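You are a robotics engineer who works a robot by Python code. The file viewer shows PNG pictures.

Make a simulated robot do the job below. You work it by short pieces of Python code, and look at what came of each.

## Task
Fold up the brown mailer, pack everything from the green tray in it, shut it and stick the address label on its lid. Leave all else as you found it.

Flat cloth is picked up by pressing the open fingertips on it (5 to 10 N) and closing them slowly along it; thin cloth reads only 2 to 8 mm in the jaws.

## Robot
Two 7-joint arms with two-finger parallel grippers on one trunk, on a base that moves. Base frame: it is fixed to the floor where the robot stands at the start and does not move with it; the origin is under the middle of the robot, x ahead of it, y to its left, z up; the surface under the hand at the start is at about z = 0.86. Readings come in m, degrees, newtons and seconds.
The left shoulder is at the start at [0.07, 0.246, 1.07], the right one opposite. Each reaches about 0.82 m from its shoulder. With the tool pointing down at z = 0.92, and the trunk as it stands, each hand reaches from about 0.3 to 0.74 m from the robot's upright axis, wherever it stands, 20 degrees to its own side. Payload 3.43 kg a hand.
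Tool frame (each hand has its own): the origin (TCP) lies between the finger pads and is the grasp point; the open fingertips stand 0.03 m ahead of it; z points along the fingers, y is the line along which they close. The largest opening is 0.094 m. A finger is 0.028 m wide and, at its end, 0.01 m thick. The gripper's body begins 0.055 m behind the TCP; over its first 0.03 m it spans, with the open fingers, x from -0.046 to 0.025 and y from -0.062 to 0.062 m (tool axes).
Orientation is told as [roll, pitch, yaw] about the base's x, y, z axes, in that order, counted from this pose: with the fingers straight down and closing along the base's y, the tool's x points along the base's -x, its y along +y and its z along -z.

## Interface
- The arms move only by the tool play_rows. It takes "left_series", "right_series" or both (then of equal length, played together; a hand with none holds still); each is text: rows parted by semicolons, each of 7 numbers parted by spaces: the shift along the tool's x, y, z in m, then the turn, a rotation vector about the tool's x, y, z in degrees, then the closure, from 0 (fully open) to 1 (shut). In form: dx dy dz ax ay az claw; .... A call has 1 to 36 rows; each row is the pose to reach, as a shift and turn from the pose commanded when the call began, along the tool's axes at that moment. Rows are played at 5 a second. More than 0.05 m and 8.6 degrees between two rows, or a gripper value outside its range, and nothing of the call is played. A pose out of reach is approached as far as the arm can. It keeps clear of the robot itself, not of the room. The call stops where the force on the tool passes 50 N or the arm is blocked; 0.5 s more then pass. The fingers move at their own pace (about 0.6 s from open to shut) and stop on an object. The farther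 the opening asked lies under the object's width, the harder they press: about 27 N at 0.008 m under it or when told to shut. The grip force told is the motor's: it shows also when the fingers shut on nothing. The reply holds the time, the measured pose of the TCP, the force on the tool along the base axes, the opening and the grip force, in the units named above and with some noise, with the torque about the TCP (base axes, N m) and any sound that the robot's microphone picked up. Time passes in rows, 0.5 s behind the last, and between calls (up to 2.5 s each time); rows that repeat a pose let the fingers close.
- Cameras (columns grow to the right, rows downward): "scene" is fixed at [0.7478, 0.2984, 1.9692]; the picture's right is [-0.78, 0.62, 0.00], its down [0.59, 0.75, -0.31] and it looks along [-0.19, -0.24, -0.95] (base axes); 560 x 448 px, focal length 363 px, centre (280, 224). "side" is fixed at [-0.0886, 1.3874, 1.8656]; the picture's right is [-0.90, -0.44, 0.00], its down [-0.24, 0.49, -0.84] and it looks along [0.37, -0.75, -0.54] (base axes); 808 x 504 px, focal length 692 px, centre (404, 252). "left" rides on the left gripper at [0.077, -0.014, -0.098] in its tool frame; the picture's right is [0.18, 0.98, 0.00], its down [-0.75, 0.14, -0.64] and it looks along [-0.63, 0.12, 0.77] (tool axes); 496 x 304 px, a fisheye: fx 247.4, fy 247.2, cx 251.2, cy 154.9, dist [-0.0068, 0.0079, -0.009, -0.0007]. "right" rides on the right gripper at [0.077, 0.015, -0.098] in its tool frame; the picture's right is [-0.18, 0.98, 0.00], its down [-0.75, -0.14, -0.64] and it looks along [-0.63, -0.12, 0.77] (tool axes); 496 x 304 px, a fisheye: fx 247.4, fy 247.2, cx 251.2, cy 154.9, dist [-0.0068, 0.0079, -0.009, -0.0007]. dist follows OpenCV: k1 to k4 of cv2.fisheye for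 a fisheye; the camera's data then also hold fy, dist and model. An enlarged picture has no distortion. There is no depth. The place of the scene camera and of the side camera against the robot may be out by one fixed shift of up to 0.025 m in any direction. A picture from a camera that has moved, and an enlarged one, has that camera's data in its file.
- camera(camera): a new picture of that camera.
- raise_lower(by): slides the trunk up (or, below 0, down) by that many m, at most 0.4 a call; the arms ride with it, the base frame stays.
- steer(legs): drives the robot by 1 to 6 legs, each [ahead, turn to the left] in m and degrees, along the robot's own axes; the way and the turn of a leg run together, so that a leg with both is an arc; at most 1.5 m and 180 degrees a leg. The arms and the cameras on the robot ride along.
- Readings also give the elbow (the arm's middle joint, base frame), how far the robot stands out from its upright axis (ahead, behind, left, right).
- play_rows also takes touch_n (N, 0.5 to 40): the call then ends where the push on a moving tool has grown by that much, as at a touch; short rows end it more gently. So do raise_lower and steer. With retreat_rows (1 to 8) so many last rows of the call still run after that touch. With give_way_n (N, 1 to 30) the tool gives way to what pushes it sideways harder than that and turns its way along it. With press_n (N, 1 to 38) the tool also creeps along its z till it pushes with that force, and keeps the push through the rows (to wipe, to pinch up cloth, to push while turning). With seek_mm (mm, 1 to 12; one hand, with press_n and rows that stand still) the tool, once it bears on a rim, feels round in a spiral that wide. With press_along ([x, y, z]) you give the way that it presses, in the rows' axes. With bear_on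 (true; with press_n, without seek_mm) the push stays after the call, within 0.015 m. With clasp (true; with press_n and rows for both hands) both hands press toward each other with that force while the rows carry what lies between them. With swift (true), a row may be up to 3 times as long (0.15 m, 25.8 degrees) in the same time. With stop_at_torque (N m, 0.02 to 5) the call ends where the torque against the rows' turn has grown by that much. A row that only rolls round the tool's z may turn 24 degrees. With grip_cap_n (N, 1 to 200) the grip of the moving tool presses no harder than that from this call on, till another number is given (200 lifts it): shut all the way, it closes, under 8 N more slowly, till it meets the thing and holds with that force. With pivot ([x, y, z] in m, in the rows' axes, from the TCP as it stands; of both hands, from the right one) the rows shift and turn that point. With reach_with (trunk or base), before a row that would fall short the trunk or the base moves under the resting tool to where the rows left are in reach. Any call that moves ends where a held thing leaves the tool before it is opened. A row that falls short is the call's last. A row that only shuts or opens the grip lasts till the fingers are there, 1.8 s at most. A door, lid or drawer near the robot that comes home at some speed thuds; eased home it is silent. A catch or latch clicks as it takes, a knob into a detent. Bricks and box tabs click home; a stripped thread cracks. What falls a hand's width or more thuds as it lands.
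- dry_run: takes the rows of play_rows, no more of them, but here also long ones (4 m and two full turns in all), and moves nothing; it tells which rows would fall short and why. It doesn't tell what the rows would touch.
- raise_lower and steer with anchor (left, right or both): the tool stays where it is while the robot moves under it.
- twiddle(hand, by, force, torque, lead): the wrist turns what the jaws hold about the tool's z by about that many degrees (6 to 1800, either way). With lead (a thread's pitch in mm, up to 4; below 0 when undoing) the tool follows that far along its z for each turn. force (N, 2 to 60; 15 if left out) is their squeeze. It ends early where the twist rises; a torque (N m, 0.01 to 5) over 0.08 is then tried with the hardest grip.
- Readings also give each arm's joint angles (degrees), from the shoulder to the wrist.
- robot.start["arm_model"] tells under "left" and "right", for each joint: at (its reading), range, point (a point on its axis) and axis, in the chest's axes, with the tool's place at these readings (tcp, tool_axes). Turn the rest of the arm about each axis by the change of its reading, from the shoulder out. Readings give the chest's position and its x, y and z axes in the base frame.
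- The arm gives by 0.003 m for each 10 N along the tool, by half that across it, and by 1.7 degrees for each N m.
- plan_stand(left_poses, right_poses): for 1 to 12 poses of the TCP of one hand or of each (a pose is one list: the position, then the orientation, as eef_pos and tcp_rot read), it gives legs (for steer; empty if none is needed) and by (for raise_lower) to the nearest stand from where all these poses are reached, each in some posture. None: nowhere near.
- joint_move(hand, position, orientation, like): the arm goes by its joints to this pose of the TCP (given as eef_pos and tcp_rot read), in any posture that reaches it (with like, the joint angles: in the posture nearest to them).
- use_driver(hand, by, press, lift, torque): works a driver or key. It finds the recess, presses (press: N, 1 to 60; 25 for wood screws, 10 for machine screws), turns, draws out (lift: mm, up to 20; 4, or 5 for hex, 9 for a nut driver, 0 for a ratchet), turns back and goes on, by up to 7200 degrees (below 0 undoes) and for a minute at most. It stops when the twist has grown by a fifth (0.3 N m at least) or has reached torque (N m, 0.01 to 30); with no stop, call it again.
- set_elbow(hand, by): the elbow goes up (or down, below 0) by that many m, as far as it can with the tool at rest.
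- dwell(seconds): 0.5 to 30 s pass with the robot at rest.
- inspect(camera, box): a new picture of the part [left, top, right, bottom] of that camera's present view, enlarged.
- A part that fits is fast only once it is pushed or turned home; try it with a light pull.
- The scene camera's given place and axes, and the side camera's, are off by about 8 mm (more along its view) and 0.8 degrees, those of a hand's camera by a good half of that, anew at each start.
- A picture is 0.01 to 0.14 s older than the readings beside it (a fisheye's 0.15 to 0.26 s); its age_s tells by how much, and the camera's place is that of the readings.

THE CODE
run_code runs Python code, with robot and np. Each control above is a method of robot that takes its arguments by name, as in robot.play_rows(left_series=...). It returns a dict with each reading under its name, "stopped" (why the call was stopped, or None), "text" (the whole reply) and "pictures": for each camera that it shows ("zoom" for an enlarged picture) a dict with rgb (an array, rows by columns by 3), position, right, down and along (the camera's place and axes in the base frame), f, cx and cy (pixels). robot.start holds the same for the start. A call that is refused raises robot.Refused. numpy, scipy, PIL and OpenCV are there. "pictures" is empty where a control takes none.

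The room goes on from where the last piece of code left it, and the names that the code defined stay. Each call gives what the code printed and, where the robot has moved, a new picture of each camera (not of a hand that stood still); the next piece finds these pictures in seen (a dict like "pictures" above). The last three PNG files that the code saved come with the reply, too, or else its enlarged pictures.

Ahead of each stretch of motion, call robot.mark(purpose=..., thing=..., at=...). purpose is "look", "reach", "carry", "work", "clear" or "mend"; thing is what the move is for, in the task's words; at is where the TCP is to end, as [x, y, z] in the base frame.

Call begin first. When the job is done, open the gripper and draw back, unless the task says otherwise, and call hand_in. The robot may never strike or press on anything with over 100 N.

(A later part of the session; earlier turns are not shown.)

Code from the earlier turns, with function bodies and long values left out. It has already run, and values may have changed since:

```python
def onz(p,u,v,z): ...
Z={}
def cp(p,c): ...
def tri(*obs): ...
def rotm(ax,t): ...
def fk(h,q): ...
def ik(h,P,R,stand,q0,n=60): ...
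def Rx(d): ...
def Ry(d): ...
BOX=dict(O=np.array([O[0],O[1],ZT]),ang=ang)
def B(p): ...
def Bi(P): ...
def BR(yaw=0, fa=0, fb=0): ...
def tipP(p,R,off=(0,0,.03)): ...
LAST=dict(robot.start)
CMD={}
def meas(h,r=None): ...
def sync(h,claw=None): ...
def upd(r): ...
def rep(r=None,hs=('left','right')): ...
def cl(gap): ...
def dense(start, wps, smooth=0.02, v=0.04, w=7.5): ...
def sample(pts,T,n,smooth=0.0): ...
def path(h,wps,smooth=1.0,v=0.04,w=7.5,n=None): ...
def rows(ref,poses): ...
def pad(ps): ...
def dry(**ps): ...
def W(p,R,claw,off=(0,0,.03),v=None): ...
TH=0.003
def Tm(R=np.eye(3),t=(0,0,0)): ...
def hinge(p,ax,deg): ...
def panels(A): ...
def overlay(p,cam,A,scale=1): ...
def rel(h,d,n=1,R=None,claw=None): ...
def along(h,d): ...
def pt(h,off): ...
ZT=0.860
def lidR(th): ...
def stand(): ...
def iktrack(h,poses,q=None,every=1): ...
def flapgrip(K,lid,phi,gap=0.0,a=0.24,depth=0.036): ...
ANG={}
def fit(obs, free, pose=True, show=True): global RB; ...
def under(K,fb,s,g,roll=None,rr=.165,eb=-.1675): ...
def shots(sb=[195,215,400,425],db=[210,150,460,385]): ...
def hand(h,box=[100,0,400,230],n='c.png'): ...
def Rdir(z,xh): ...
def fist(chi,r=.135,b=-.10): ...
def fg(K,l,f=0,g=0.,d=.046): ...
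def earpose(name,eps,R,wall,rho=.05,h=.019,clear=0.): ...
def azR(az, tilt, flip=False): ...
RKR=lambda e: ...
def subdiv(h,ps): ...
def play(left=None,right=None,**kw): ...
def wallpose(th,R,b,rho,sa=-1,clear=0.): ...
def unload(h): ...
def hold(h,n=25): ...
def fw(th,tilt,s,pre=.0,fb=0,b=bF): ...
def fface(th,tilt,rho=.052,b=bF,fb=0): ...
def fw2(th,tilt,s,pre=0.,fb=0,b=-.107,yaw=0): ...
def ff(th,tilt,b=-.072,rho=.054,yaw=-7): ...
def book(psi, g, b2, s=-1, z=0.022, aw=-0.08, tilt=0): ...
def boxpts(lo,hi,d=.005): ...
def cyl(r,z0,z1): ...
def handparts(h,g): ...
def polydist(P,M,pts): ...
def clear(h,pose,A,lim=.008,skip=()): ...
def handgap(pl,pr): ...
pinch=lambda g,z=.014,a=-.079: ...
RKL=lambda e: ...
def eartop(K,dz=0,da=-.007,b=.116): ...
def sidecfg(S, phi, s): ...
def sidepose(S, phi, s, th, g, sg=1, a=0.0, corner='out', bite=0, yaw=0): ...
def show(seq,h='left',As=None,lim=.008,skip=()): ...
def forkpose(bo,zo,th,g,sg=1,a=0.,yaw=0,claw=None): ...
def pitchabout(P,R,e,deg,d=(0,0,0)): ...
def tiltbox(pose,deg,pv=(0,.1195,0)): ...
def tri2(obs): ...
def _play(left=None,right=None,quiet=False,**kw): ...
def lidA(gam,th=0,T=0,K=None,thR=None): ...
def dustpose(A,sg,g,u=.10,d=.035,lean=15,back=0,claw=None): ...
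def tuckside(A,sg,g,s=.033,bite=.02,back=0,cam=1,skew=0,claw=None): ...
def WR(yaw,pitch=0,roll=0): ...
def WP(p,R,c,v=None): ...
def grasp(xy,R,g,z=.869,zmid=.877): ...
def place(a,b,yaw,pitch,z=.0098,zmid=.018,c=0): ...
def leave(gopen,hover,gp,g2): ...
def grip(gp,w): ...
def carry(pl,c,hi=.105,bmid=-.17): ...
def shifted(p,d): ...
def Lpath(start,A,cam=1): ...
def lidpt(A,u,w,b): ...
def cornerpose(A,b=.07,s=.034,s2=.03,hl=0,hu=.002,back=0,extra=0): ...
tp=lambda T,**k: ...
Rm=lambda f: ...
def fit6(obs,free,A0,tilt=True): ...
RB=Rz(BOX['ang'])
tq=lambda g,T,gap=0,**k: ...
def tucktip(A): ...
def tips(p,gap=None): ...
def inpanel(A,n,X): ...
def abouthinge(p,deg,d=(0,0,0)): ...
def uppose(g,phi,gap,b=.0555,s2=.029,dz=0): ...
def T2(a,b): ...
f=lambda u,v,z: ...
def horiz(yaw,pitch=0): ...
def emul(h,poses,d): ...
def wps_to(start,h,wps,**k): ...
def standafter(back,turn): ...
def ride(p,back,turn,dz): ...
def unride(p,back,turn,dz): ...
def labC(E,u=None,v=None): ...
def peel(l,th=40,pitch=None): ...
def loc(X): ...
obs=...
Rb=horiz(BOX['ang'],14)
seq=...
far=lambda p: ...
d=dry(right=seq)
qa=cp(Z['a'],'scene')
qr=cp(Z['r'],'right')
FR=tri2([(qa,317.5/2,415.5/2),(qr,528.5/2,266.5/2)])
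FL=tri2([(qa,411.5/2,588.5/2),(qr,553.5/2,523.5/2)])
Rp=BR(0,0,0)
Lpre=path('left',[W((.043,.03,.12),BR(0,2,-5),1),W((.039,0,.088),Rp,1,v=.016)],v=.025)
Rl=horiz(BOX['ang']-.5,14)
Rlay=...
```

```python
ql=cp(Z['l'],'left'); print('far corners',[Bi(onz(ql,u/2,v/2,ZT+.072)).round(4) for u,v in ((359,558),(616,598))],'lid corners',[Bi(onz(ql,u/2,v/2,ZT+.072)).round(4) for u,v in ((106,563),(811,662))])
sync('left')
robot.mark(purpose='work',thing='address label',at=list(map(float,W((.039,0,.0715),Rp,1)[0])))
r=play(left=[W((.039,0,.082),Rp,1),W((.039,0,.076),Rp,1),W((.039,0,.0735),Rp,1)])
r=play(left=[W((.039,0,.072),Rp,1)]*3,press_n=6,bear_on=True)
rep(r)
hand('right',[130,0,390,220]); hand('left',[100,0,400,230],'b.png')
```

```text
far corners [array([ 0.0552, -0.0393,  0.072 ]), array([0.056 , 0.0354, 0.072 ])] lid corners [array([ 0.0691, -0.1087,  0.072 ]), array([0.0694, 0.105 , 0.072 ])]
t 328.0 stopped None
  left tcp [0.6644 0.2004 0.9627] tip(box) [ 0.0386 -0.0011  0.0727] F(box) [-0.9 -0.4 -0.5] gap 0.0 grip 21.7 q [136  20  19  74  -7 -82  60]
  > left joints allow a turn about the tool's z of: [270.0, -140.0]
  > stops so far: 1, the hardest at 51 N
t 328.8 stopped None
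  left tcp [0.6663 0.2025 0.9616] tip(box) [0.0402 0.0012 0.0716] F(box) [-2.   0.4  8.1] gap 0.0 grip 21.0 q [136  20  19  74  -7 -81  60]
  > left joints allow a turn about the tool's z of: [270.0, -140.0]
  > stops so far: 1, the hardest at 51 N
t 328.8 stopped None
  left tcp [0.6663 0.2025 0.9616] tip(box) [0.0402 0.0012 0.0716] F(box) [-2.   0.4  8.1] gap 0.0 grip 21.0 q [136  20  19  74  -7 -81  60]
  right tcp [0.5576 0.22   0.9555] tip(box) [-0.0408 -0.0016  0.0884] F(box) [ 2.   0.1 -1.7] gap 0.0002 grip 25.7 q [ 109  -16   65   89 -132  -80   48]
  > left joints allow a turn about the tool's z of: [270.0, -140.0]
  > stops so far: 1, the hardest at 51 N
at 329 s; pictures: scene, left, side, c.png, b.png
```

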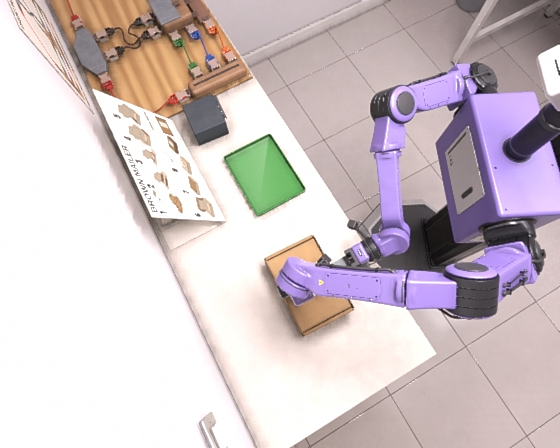

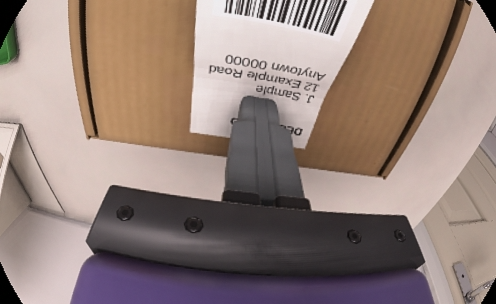

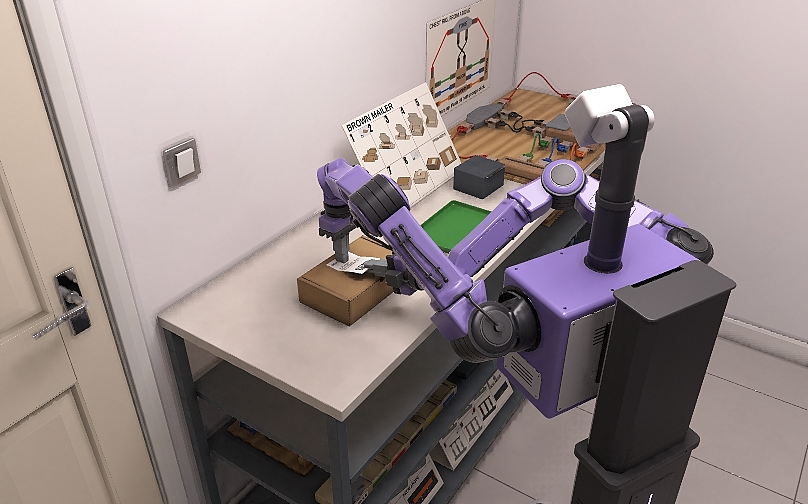

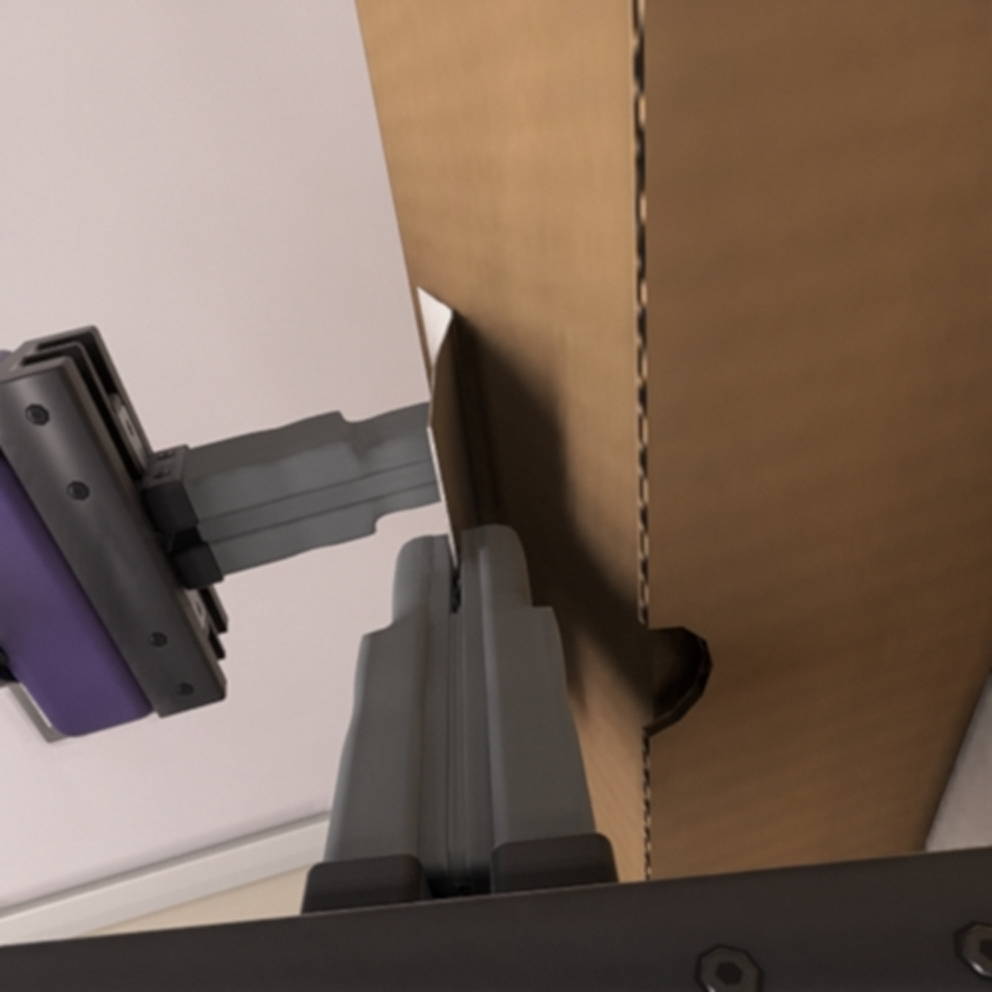

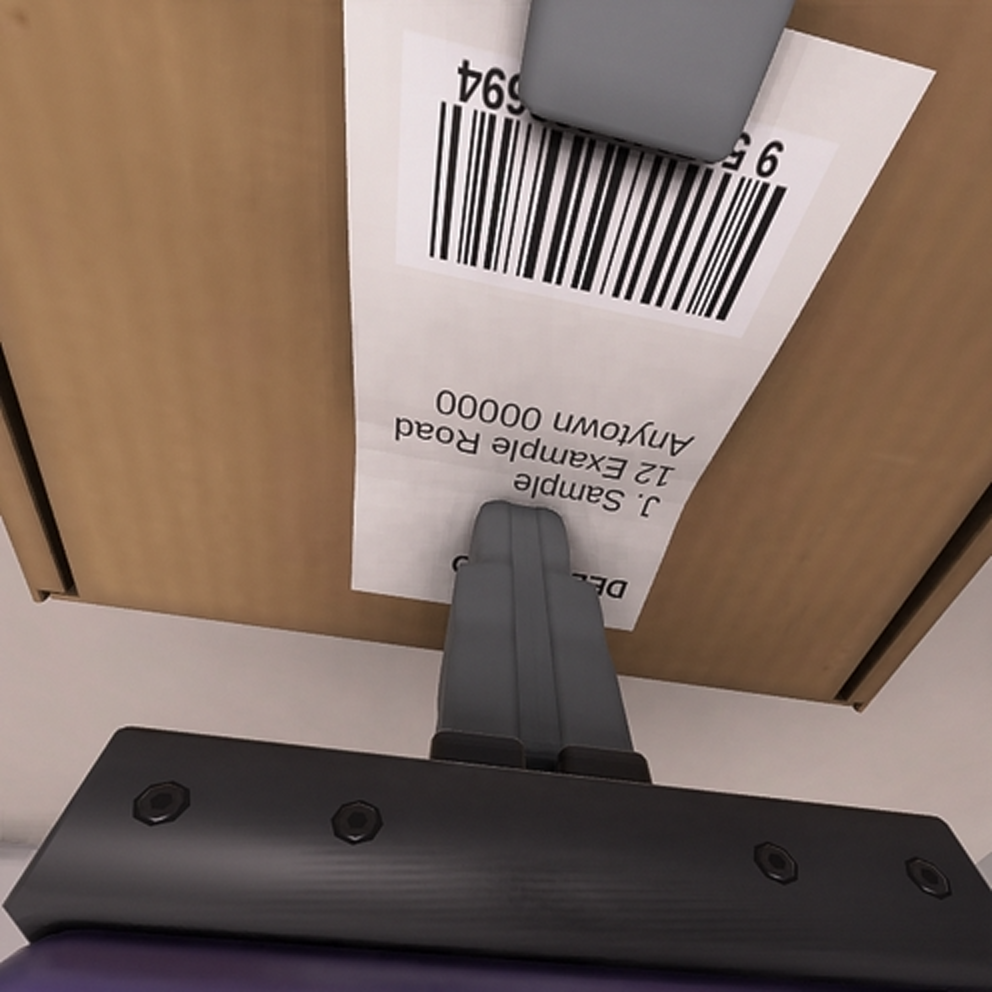

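```python
sync('right'); P,R,_=CMD['right']; zt=R[:,2]; up=np.array([0,0,1.])
c8=cl(.008)
seq=[(P+up*.002,R,c8),(P+up*.002-zt*.005,R,c8),(P+up*.002-zt*.013,R,c8),(P+up*.002-zt*.024,R,c8),(P+up*.003-zt*.04,R,c8)]
seq+=wps_to(seq[-1],'right',[W((-.11,-.025,.112),horiz(BOX['ang'],17),cl(.02),v=.025),W((-.125,-.17,.14),horiz(BOX['ang']-4,28),0)],v=.035)
for p in seq: print(Bi(p[0]+p[1]@[0,0,.03]).round(3),round(.094*(1-p[2]),3),clear('right',p,ANG,.008))
print('gap to L wiping',handgap(W((-.045,-.028,.068),Rp,1),seq[-1]))
d=dry(right=seq)
if 'every row' in d['text']:
    robot.mark(purpose='clear',thing='address label',at=list(map(float,seq[-1][0])))
    r=play(right=seq); rep(r)
    shots([255,220,385,350],[280,205,425,335]); hand('left',[100,0,400,230])
```

```text
[-0.041 -0.002  0.09 ] 0.008 tip+/lid 7, fin+/lid 8
[-0.046 -0.002  0.092] 0.008 
[-0.053 -0.001  0.094] 0.008 
[-0.064 -0.001  0.096] 0.008 
[-0.08  -0.001  0.101] 0.008 
[-0.097 -0.016  0.108] 0.015 
[-0.109 -0.039  0.114] 0.026 
[-0.114 -0.07   0.121] 0.043 
[-0.118 -0.103  0.127] 0.06 
[-0.121 -0.137  0.133] 0.077 
[-0.125 -0.17   0.14 ] 0.094 
gap to L wiping 0.07195465155930597
dry n 11 every row is in reach
t 332.4 stopped None
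  right tcp [0.4457 0.0702 1.0136] tip(box) [-0.1265 -0.1706  0.1395] F(box) [-0.6  0.3  0. ] gap 0.0938 grip 0.1 q [ 122   21   70  122 -114  -75   32]
  > right joints allow a turn about the tool's z of: [200.0, -240.0]
  > stops so far: 1, the hardest at 51 N
t 332.4 stopped None
  left tcp [0.6663 0.2024 0.9615] tip(box) [0.0403 0.0012 0.0715] F(box) [-0.1  0.3  5.1] gap 0.0 grip 21.1 q [136  20  19  74  -7 -81  60]
  right tcp [0.4457 0.0702 1.0136] tip(box) [-0.1265 -0.1706  0.1395] F(box) [-0.6  0.3  0. ] gap 0.0938 grip 0.1 q [ 122   21   70  122 -114  -75   32]
  > right joints allow a turn about the tool's z of: [200.0, -240.0]
  > stops so far: 1, the hardest at 51 N
at 332 s; pictures: scene, right, side, a.png, b.png, c.png
```

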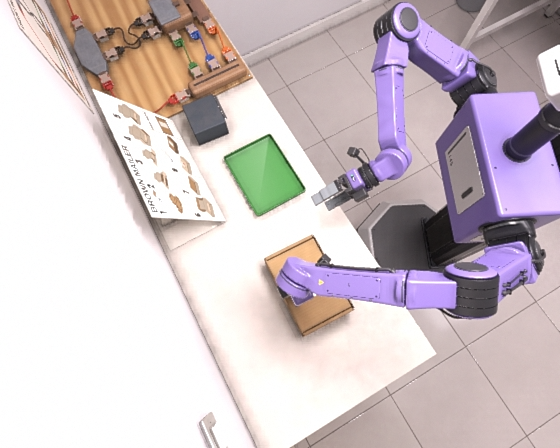

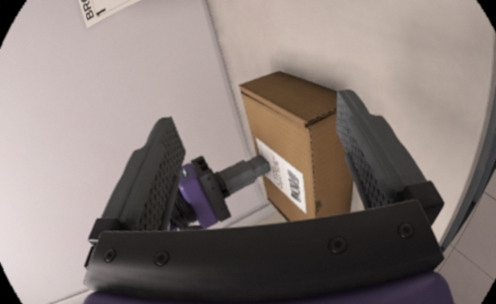

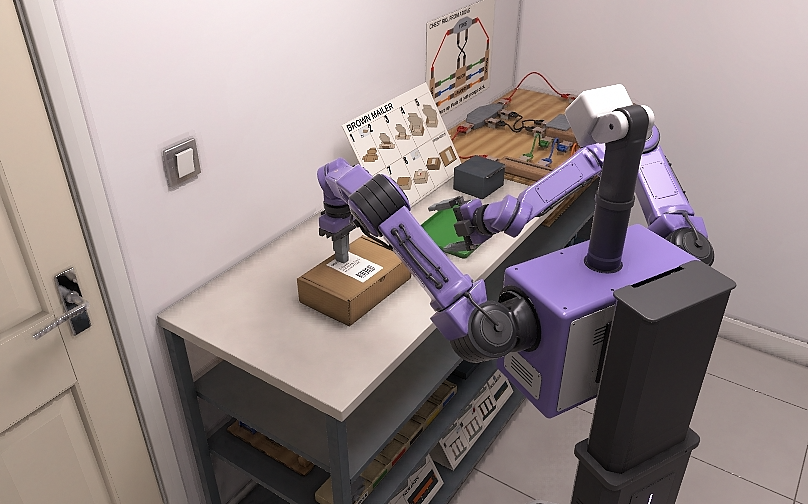

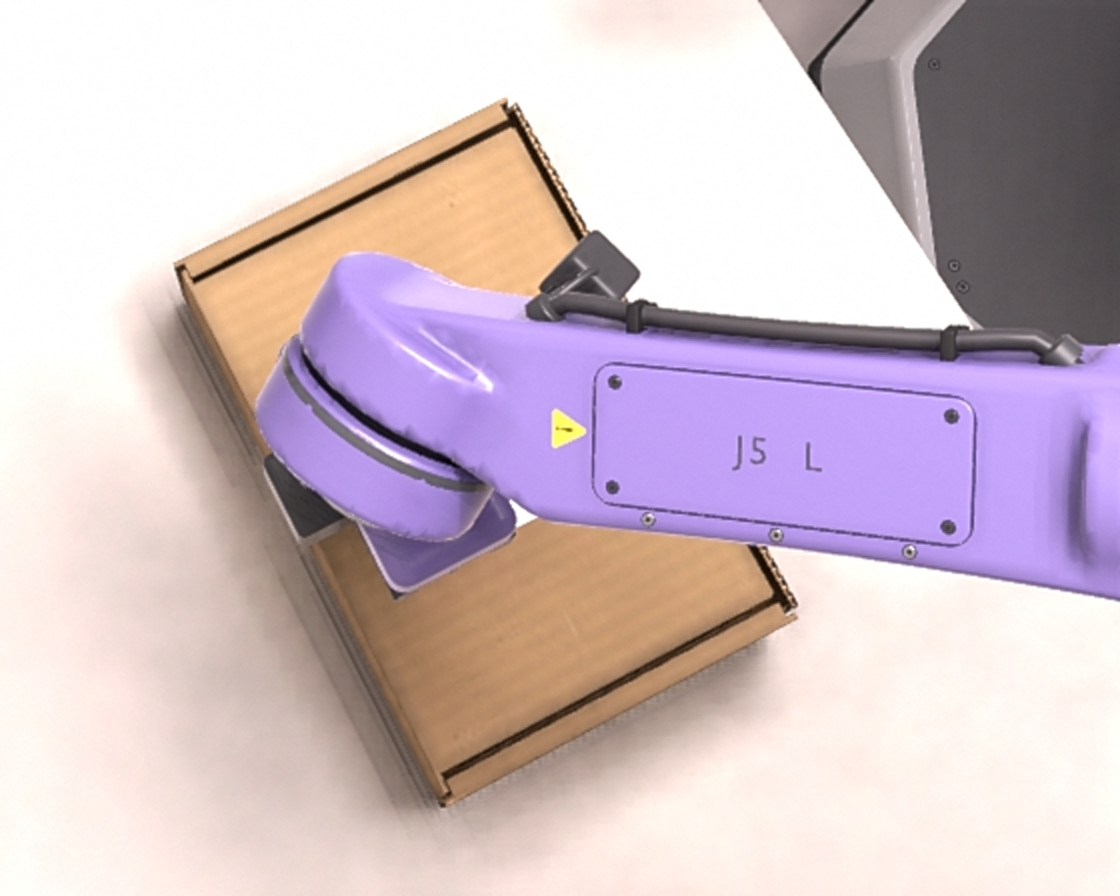

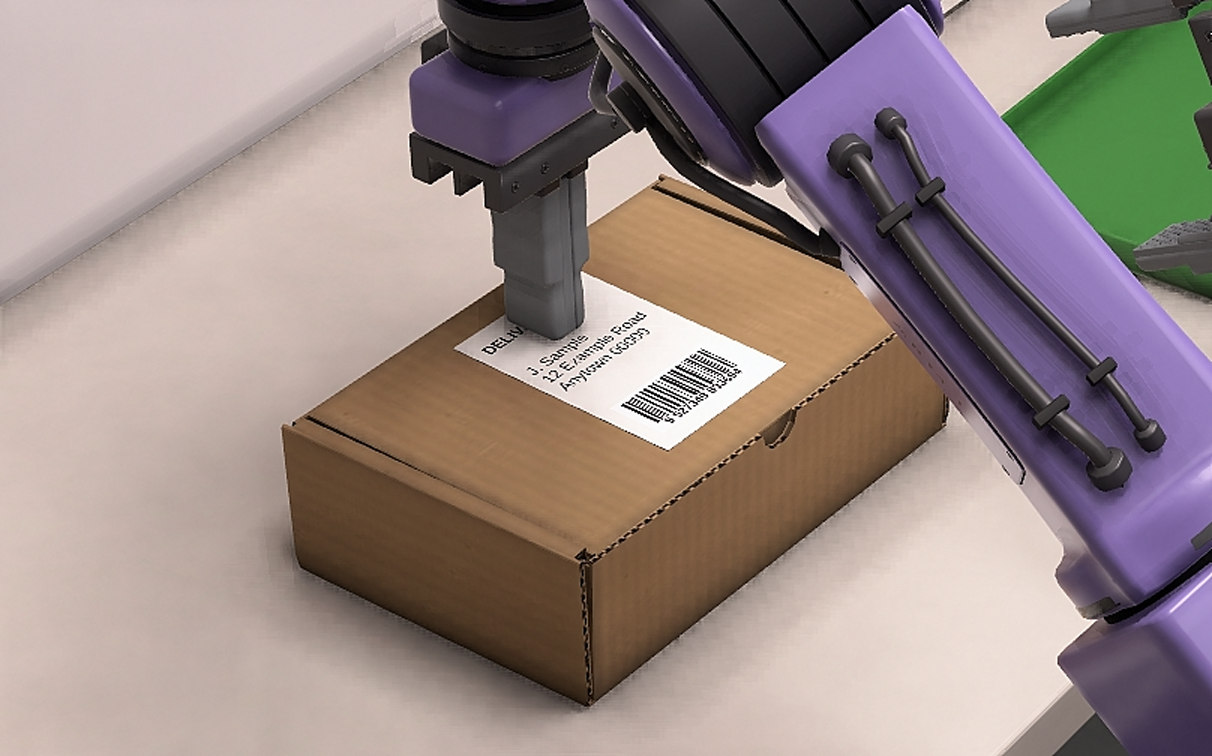

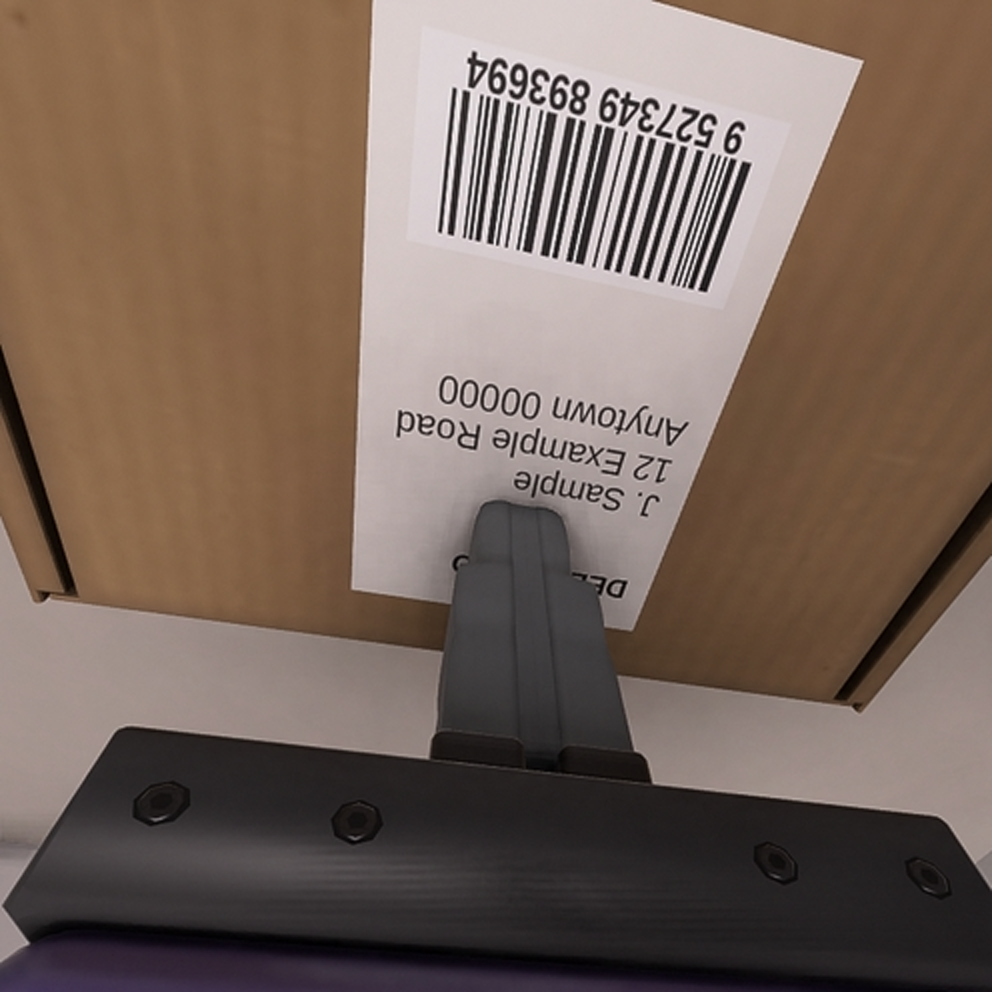

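```python
unload('left')
robot.mark(purpose='work',thing='address label',at=list(map(float,W((-.044,0,.068),Rp,1)[0])))
r=play(left=rel('left',(-.03,-.002,-.0006),3),press_n=5)
shots([255,220,385,350],[280,205,425,335]); hand('left',[100,0,400,230])
```

```text
t 333.5 stopped None
  left tcp [0.6366 0.2051 0.962 ] tip(box) [ 0.0106 -0.0015  0.072 ] F(box) [2.1 0.3 3.9] gap 0.0 grip 21.2 q [141  21  18  83  -9 -77  62]
  > left joints allow a turn about the tool's z of: [270.0, -140.0]
  > stops so far: 1, the hardest at 51 N
at 334 s; pictures: scene, left, side, a.png, b.png, c.png
```

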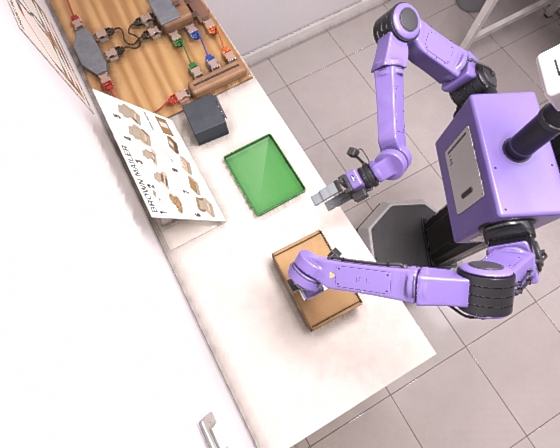

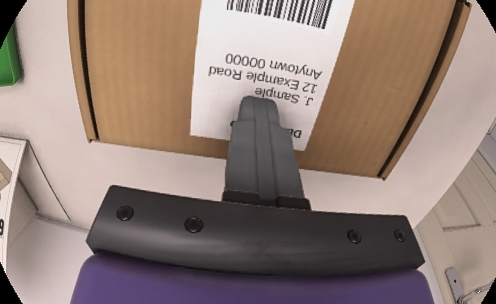

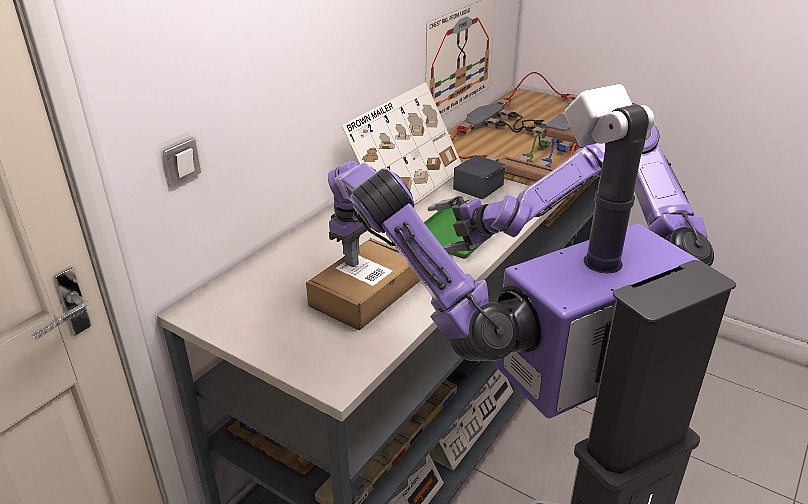

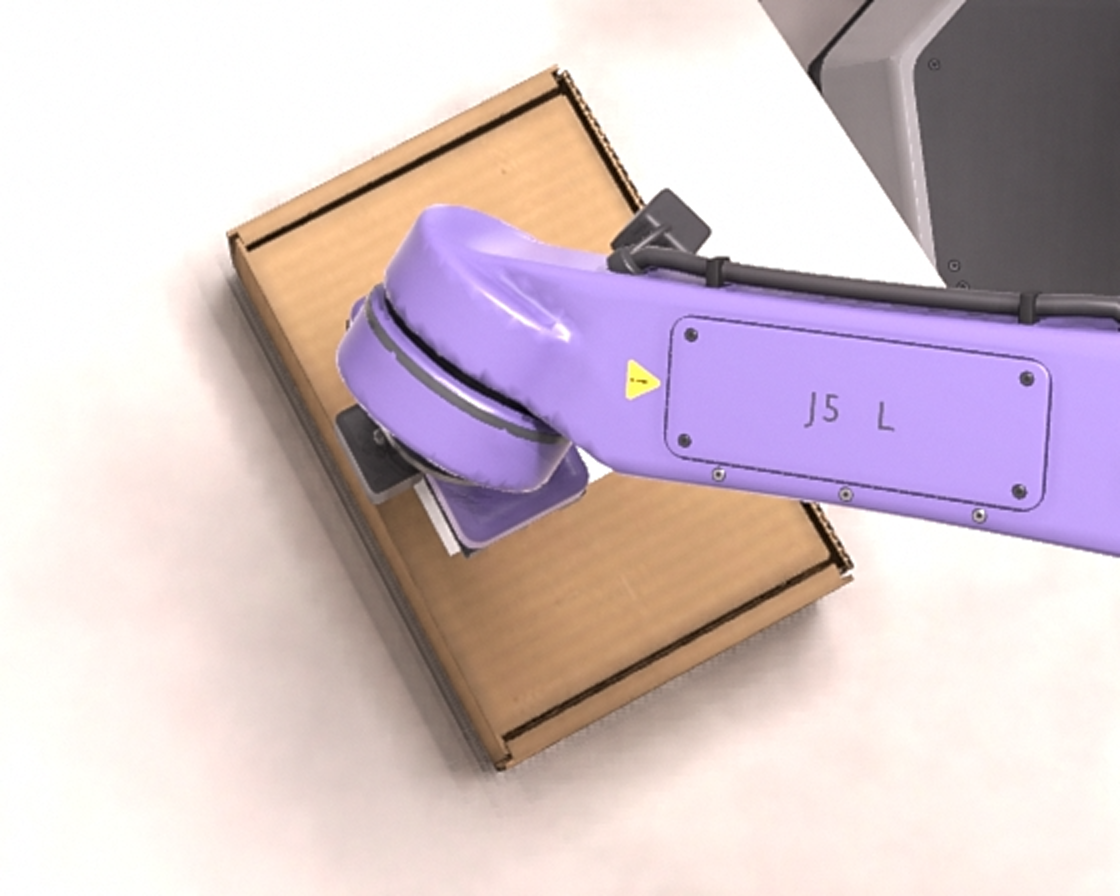

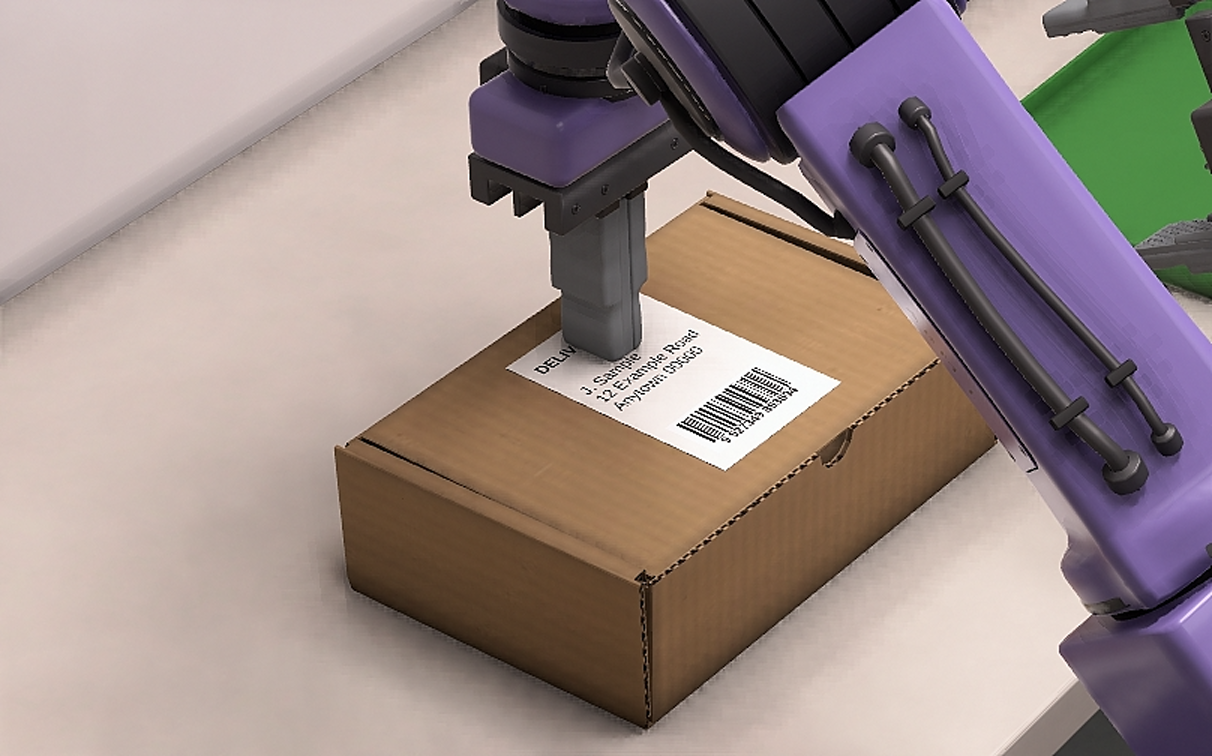

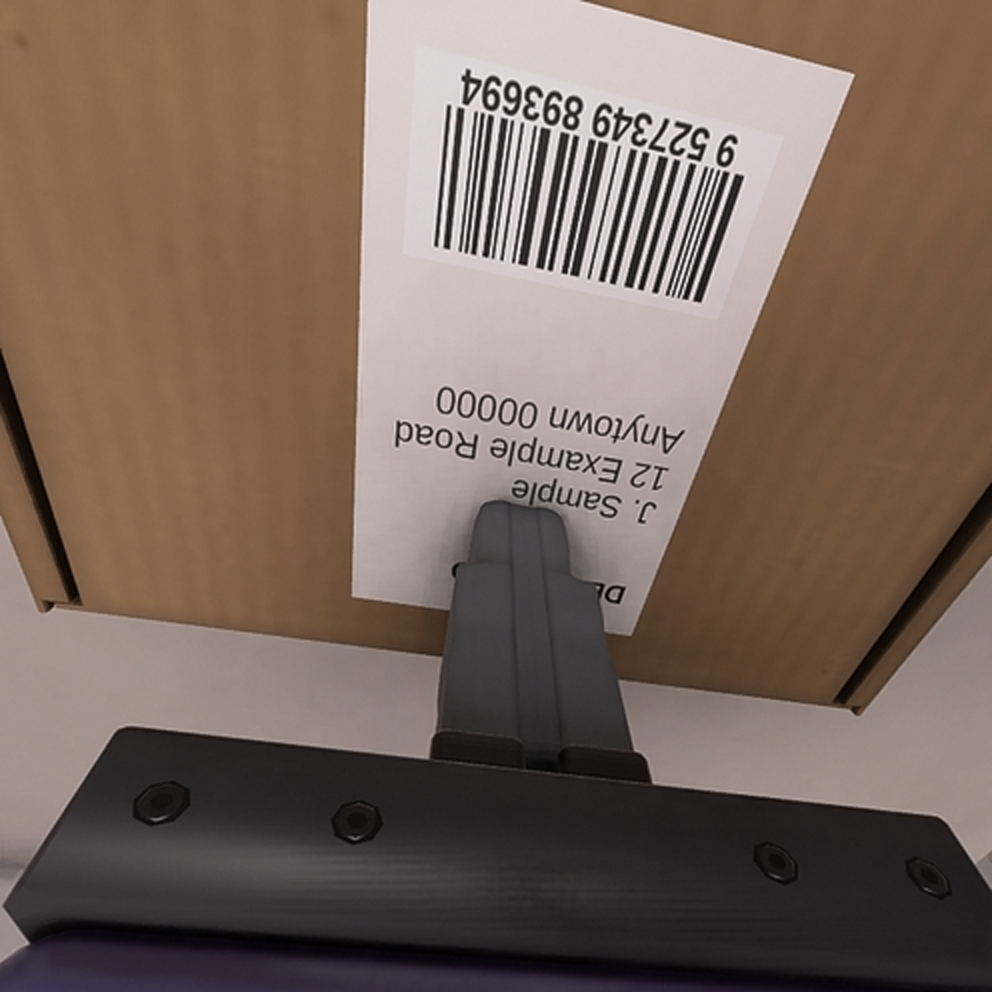

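```python
BOX['O']=B((-.027,-.002,0))
obs=[(Z['a'],'scene',2,[('lid',.146,-.108,247,251),('lid',.296,-.108,564,95),('SR',.078,-.189,227,232),('SR',-.078,-.189,556,66),('F',-.146,-.116,566,72),('F',-.146,.116,851,566),('SL',-.078,.189,853,579),('SL',.078,.189,499,771),('lid',.146,.108,502,736)]),
(Z['b'],'side',1.5,[('F',-.146,.116,651,583),('F',-.077,.116,651,724),('SL',.078,.189,335,447),('SL',.078,.118,350,586),('lid',.146,.108,359,438),('SR',.078,-.189,709,191)])]
fit(obs,['F'])
qa=cp(Z['a'],'scene'); qb=cp(Z['b'],'side')
print('ridge R',Bi(onz(qa,395/2,157/2,ZT+.075)),Bi(onz(qa,401/2,169/2,ZT+.075)))
LC=[Bi(onz(qb,u/1.5,v/1.5,ZT+z)) for u,v,z in ((505,369,.072),(725,470,.0685),(841,382,.0685))]; print('label FL NL NR',np.round(LC,4))
ql=cp(Z['l'],'left'); print('left cam',[Bi(onz(ql,u/2,v/2,ZT+z)).round(4) for u,v,z in ((353,597,.072),(632,636,.072),(854,74,.0685))])
rep(LAST,('left',))
Rp=BR(0,0,0)
for yaw,pit in ((25,45),(35,45),(45,40)):
    Rr=horiz(BOX['ang']+yaw,pit); hp=W((-.02,-.117,.075),Rr,1,off=(0,.010,.03))
    g=min(handgap(W((a,-.028,.069),Rp,1),hp) for a in (.042,.014,-.014,-.043))
    print(yaw,pit,'gap %.3f'%g,clear('right',hp,ANG,.004),end=' '); dry(right=path('right',[shifted(hp,(0,0,.03)),hp]))
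```

```text
O [0.6004 0.2111 0.86  ] ang -10.16 {'K': np.float64(92.5), 'lid': np.float64(88.5), 'dR': 90, 'dL': 90, 'eKL': 90, 'eKR': 90, 'T': 90, 'F': np.float64(86.4), 'eFR': 90, 'eFL': 90, 'SL': 90, 'PL': 90, 'IL': 90, 'SR': 90, 'PR': 90, 'IR': 90}
res mm [1.5 0.5 2.5 1.9 0.5 1.3 2.4 3.6 0.5 0.8 1.9 3.  1.8 0.9 2.7]
ridge R [ 0.0014 -0.1155  0.075 ] [ 0.0017 -0.1098  0.075 ]
label FL NL NR [[ 0.0573  0.0398  0.072 ]
 [-0.0566  0.0392  0.0685]
 [-0.0571 -0.0367  0.0685]]
left cam [array([ 0.0543, -0.0386,  0.072 ]), array([0.0544, 0.0363, 0.072 ]), array([-0.058 ,  0.0363,  0.0685])]
t 333.5 stopped None
  left tcp [0.6366 0.2051 0.962 ] tip(box) [0.0369 0.0004 0.072 ] F(box) [2.1 0.3 3.9] gap 0.0 grip 21.2 q [141  21  18  83  -9 -77  62]
  > left joints allow a turn about the tool's z of: [270.0, -140.0]
  > stops so far: 1, the hardest at 51 N
25 45 gap 0.011 tip+/SR 2, tip+/IR 2 dry n 6 every row is in reach
35 45 gap 0.018 tip+/SR 2, tip+/IR 2 dry n 7 every row is in reach
45 40 gap 0.027 tip+/SR 2, tip+/IR 2 dry n 8 every row is in reach
at 334 s; pictures: scene, side
```

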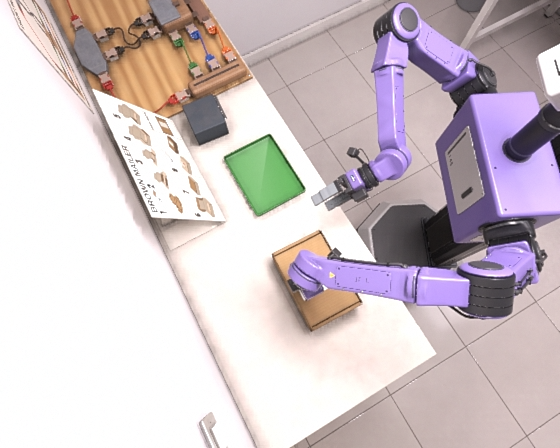

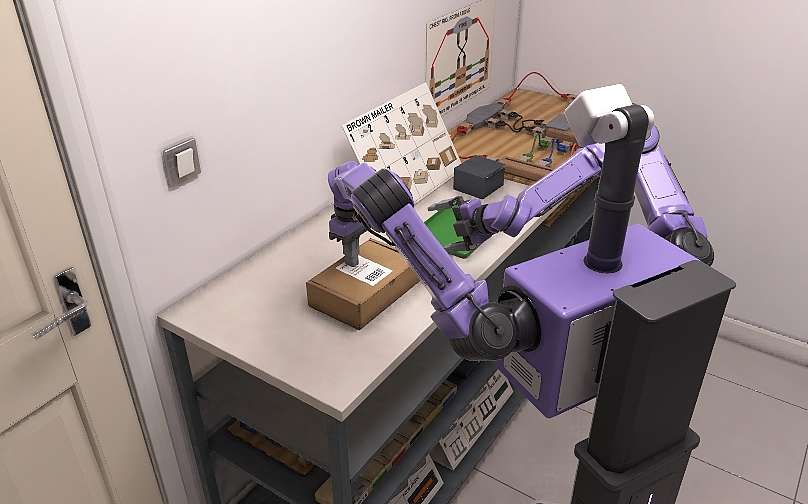

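```python
Rr=horiz(BOX['ang']+48,36)
for a0 in (-.04,-.02,0,.02):
    hp=W((a0,-.1155,.075),Rr,1,off=(0,.010,.03))
    print(a0,[round(handgap(W((a,-.028,.069),Rp,1),hp),3) for a in (.042,.014,-.014,-.043)])
hp=W((-.01,-.1155,.0755),Rr,1,off=(0,.010,.03))
sync('right')
Rhold=path('right',[shifted(hp,(-.012,-.012,.035)),shifted(hp,(0,0,.003))+(.011,)],v=.03)
for p in Rhold: print(Bi(p[0]+p[1]@[0,0,.03]).round(3),round(.094*(1-p[2]),3),clear('right',p,ANG,.008))
pat=[(.042,.028),(.042,-.028),(.014,-.028),(.014,.028),(-.014,.028),(-.014,-.028),(-.043,-.028),(-.043,.028)]
zl=lambda a:.0715+(a-.042)*.035
wp=[W((a,b,zl(a)),Rp,1) for a,b in pat]
dry(left=[CMD['left']]*len(Rhold)+wp,right=Rhold); iktrack('right',Rhold,every=4)
```

```text
-0.04 [np.float64(0.063), np.float64(0.061), np.float64(0.049), np.float64(0.033)]
-0.02 [np.float64(0.061), np.float64(0.054), np.float64(0.037), np.float64(0.032)]
0 [np.float64(0.057), np.float64(0.041), np.float64(0.032), np.float64(0.032)]
0.02 [np.float64(0.047), np.float64(0.033), np.float64(0.032), np.float64(0.032)]
[-0.089 -0.161  0.136] 0.081 
[-0.077 -0.155  0.133] 0.069 
[-0.066 -0.148  0.131] 0.056 
[-0.055 -0.142  0.128] 0.044 
[-0.044 -0.137  0.125] 0.031 
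[-0.033 -0.131  0.123] 0.019 
[-0.024 -0.126  0.119] 0.006 
[-0.017 -0.122  0.113] 0.0 
[-0.013 -0.118  0.105] 0.0 
[-0.009 -0.115  0.096] 0.0 
[-0.006 -0.111  0.087] 0.0 tip+/SR 6, tip+/IR 6
dry n 19 every row is in reach
0 [ 120   23   70  120 -118  -65   22] err 0.0001 elbow [-0.45 -0.44  0.34] wrist [-0.28 -0.17  0.24]
4 [122  22  62 103 -99 -22 -37] err 0.0001 elbow [-0.45 -0.44  0.35] wrist [-0.2  -0.23  0.25]
8 [101  19  80  84 -55 -37 -98] err 0.0000 elbow [-0.41 -0.44  0.26] wrist [-0.13 -0.25  0.23]
10 [ 99  17  79  82 -57 -35 -99] err 0.0002 elbow [-0.4  -0.43  0.25] wrist [-0.13 -0.24  0.22]
at 334 s; pictures: scene, side
```

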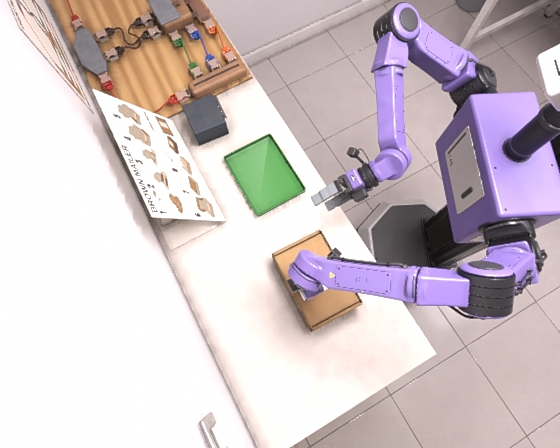

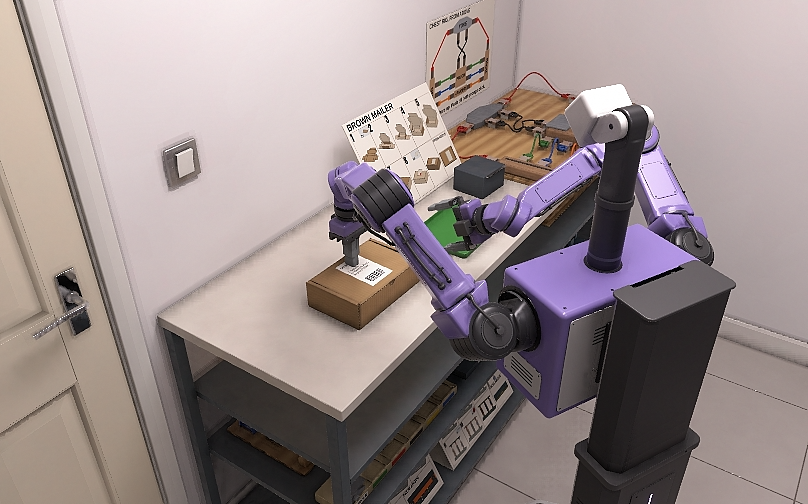

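```python
robot.mark(purpose='reach',thing='side wall of the brown mailer',at=list(map(float,hp[0])))
r=play(right=Rhold)
P,R=meas('right'); e=Bi(P+R@[0,.01,.03]); print('edge',e)
if r['stopped'] is None and abs(e[1]+.1155)<.005:
    sync('right'); r=hold('right',15); rep(r)
shots([255,210,395,350],[280,185,445,335])
```

```text
t 336.3 stopped None
  right tcp [0.5556 0.0875 0.9648] tip(box) [-0.0061 -0.1116  0.0871] F(box) [-0.3  0.2  0. ] gap 0.0 grip 21.2 q [ 99  17  79  82 -56 -36 -99]
  > right joints allow a turn about the tool's z of: [350.0, -80.0]
  > stops so far: 1, the hardest at 51 N
edge [-0.0101 -0.116   0.079 ]
t 337.2 stopped None
  right tcp [0.556  0.0869 0.9549] tip(box) [-0.0054 -0.1119  0.0776] F(box) [-0.4 -0.9 17.3] gap 0.0 grip 21.0 q [  98   17   79   82  -57  -33 -101]
  > right joints allow a turn about the tool's z of: [360.0, -80.0]
  > stops so far: 1, the hardest at 51 N
t 337.2 stopped None
  left tcp [0.6336 0.205  0.9605] tip(box) [ 0.0339 -0.0002  0.0705] F(box) [ 0.4 -0.9  1.2] gap 0.0 grip 20.9 q [141  21  18  83  -9 -77  62]
  right tcp [0.556  0.0869 0.9549] tip(box) [-0.0054 -0.1119  0.0776] F(box) [-0.4 -0.9 17.3] gap 0.0 grip 21.0 q [  98   17   79   82  -57  -33 -101]
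  > right joints allow a turn about the tool's z of: [360.0, -80.0]
  > stops so far: 1, the hardest at 51 N
at 337 s; pictures: scene, right, side, a.png, b.png
```

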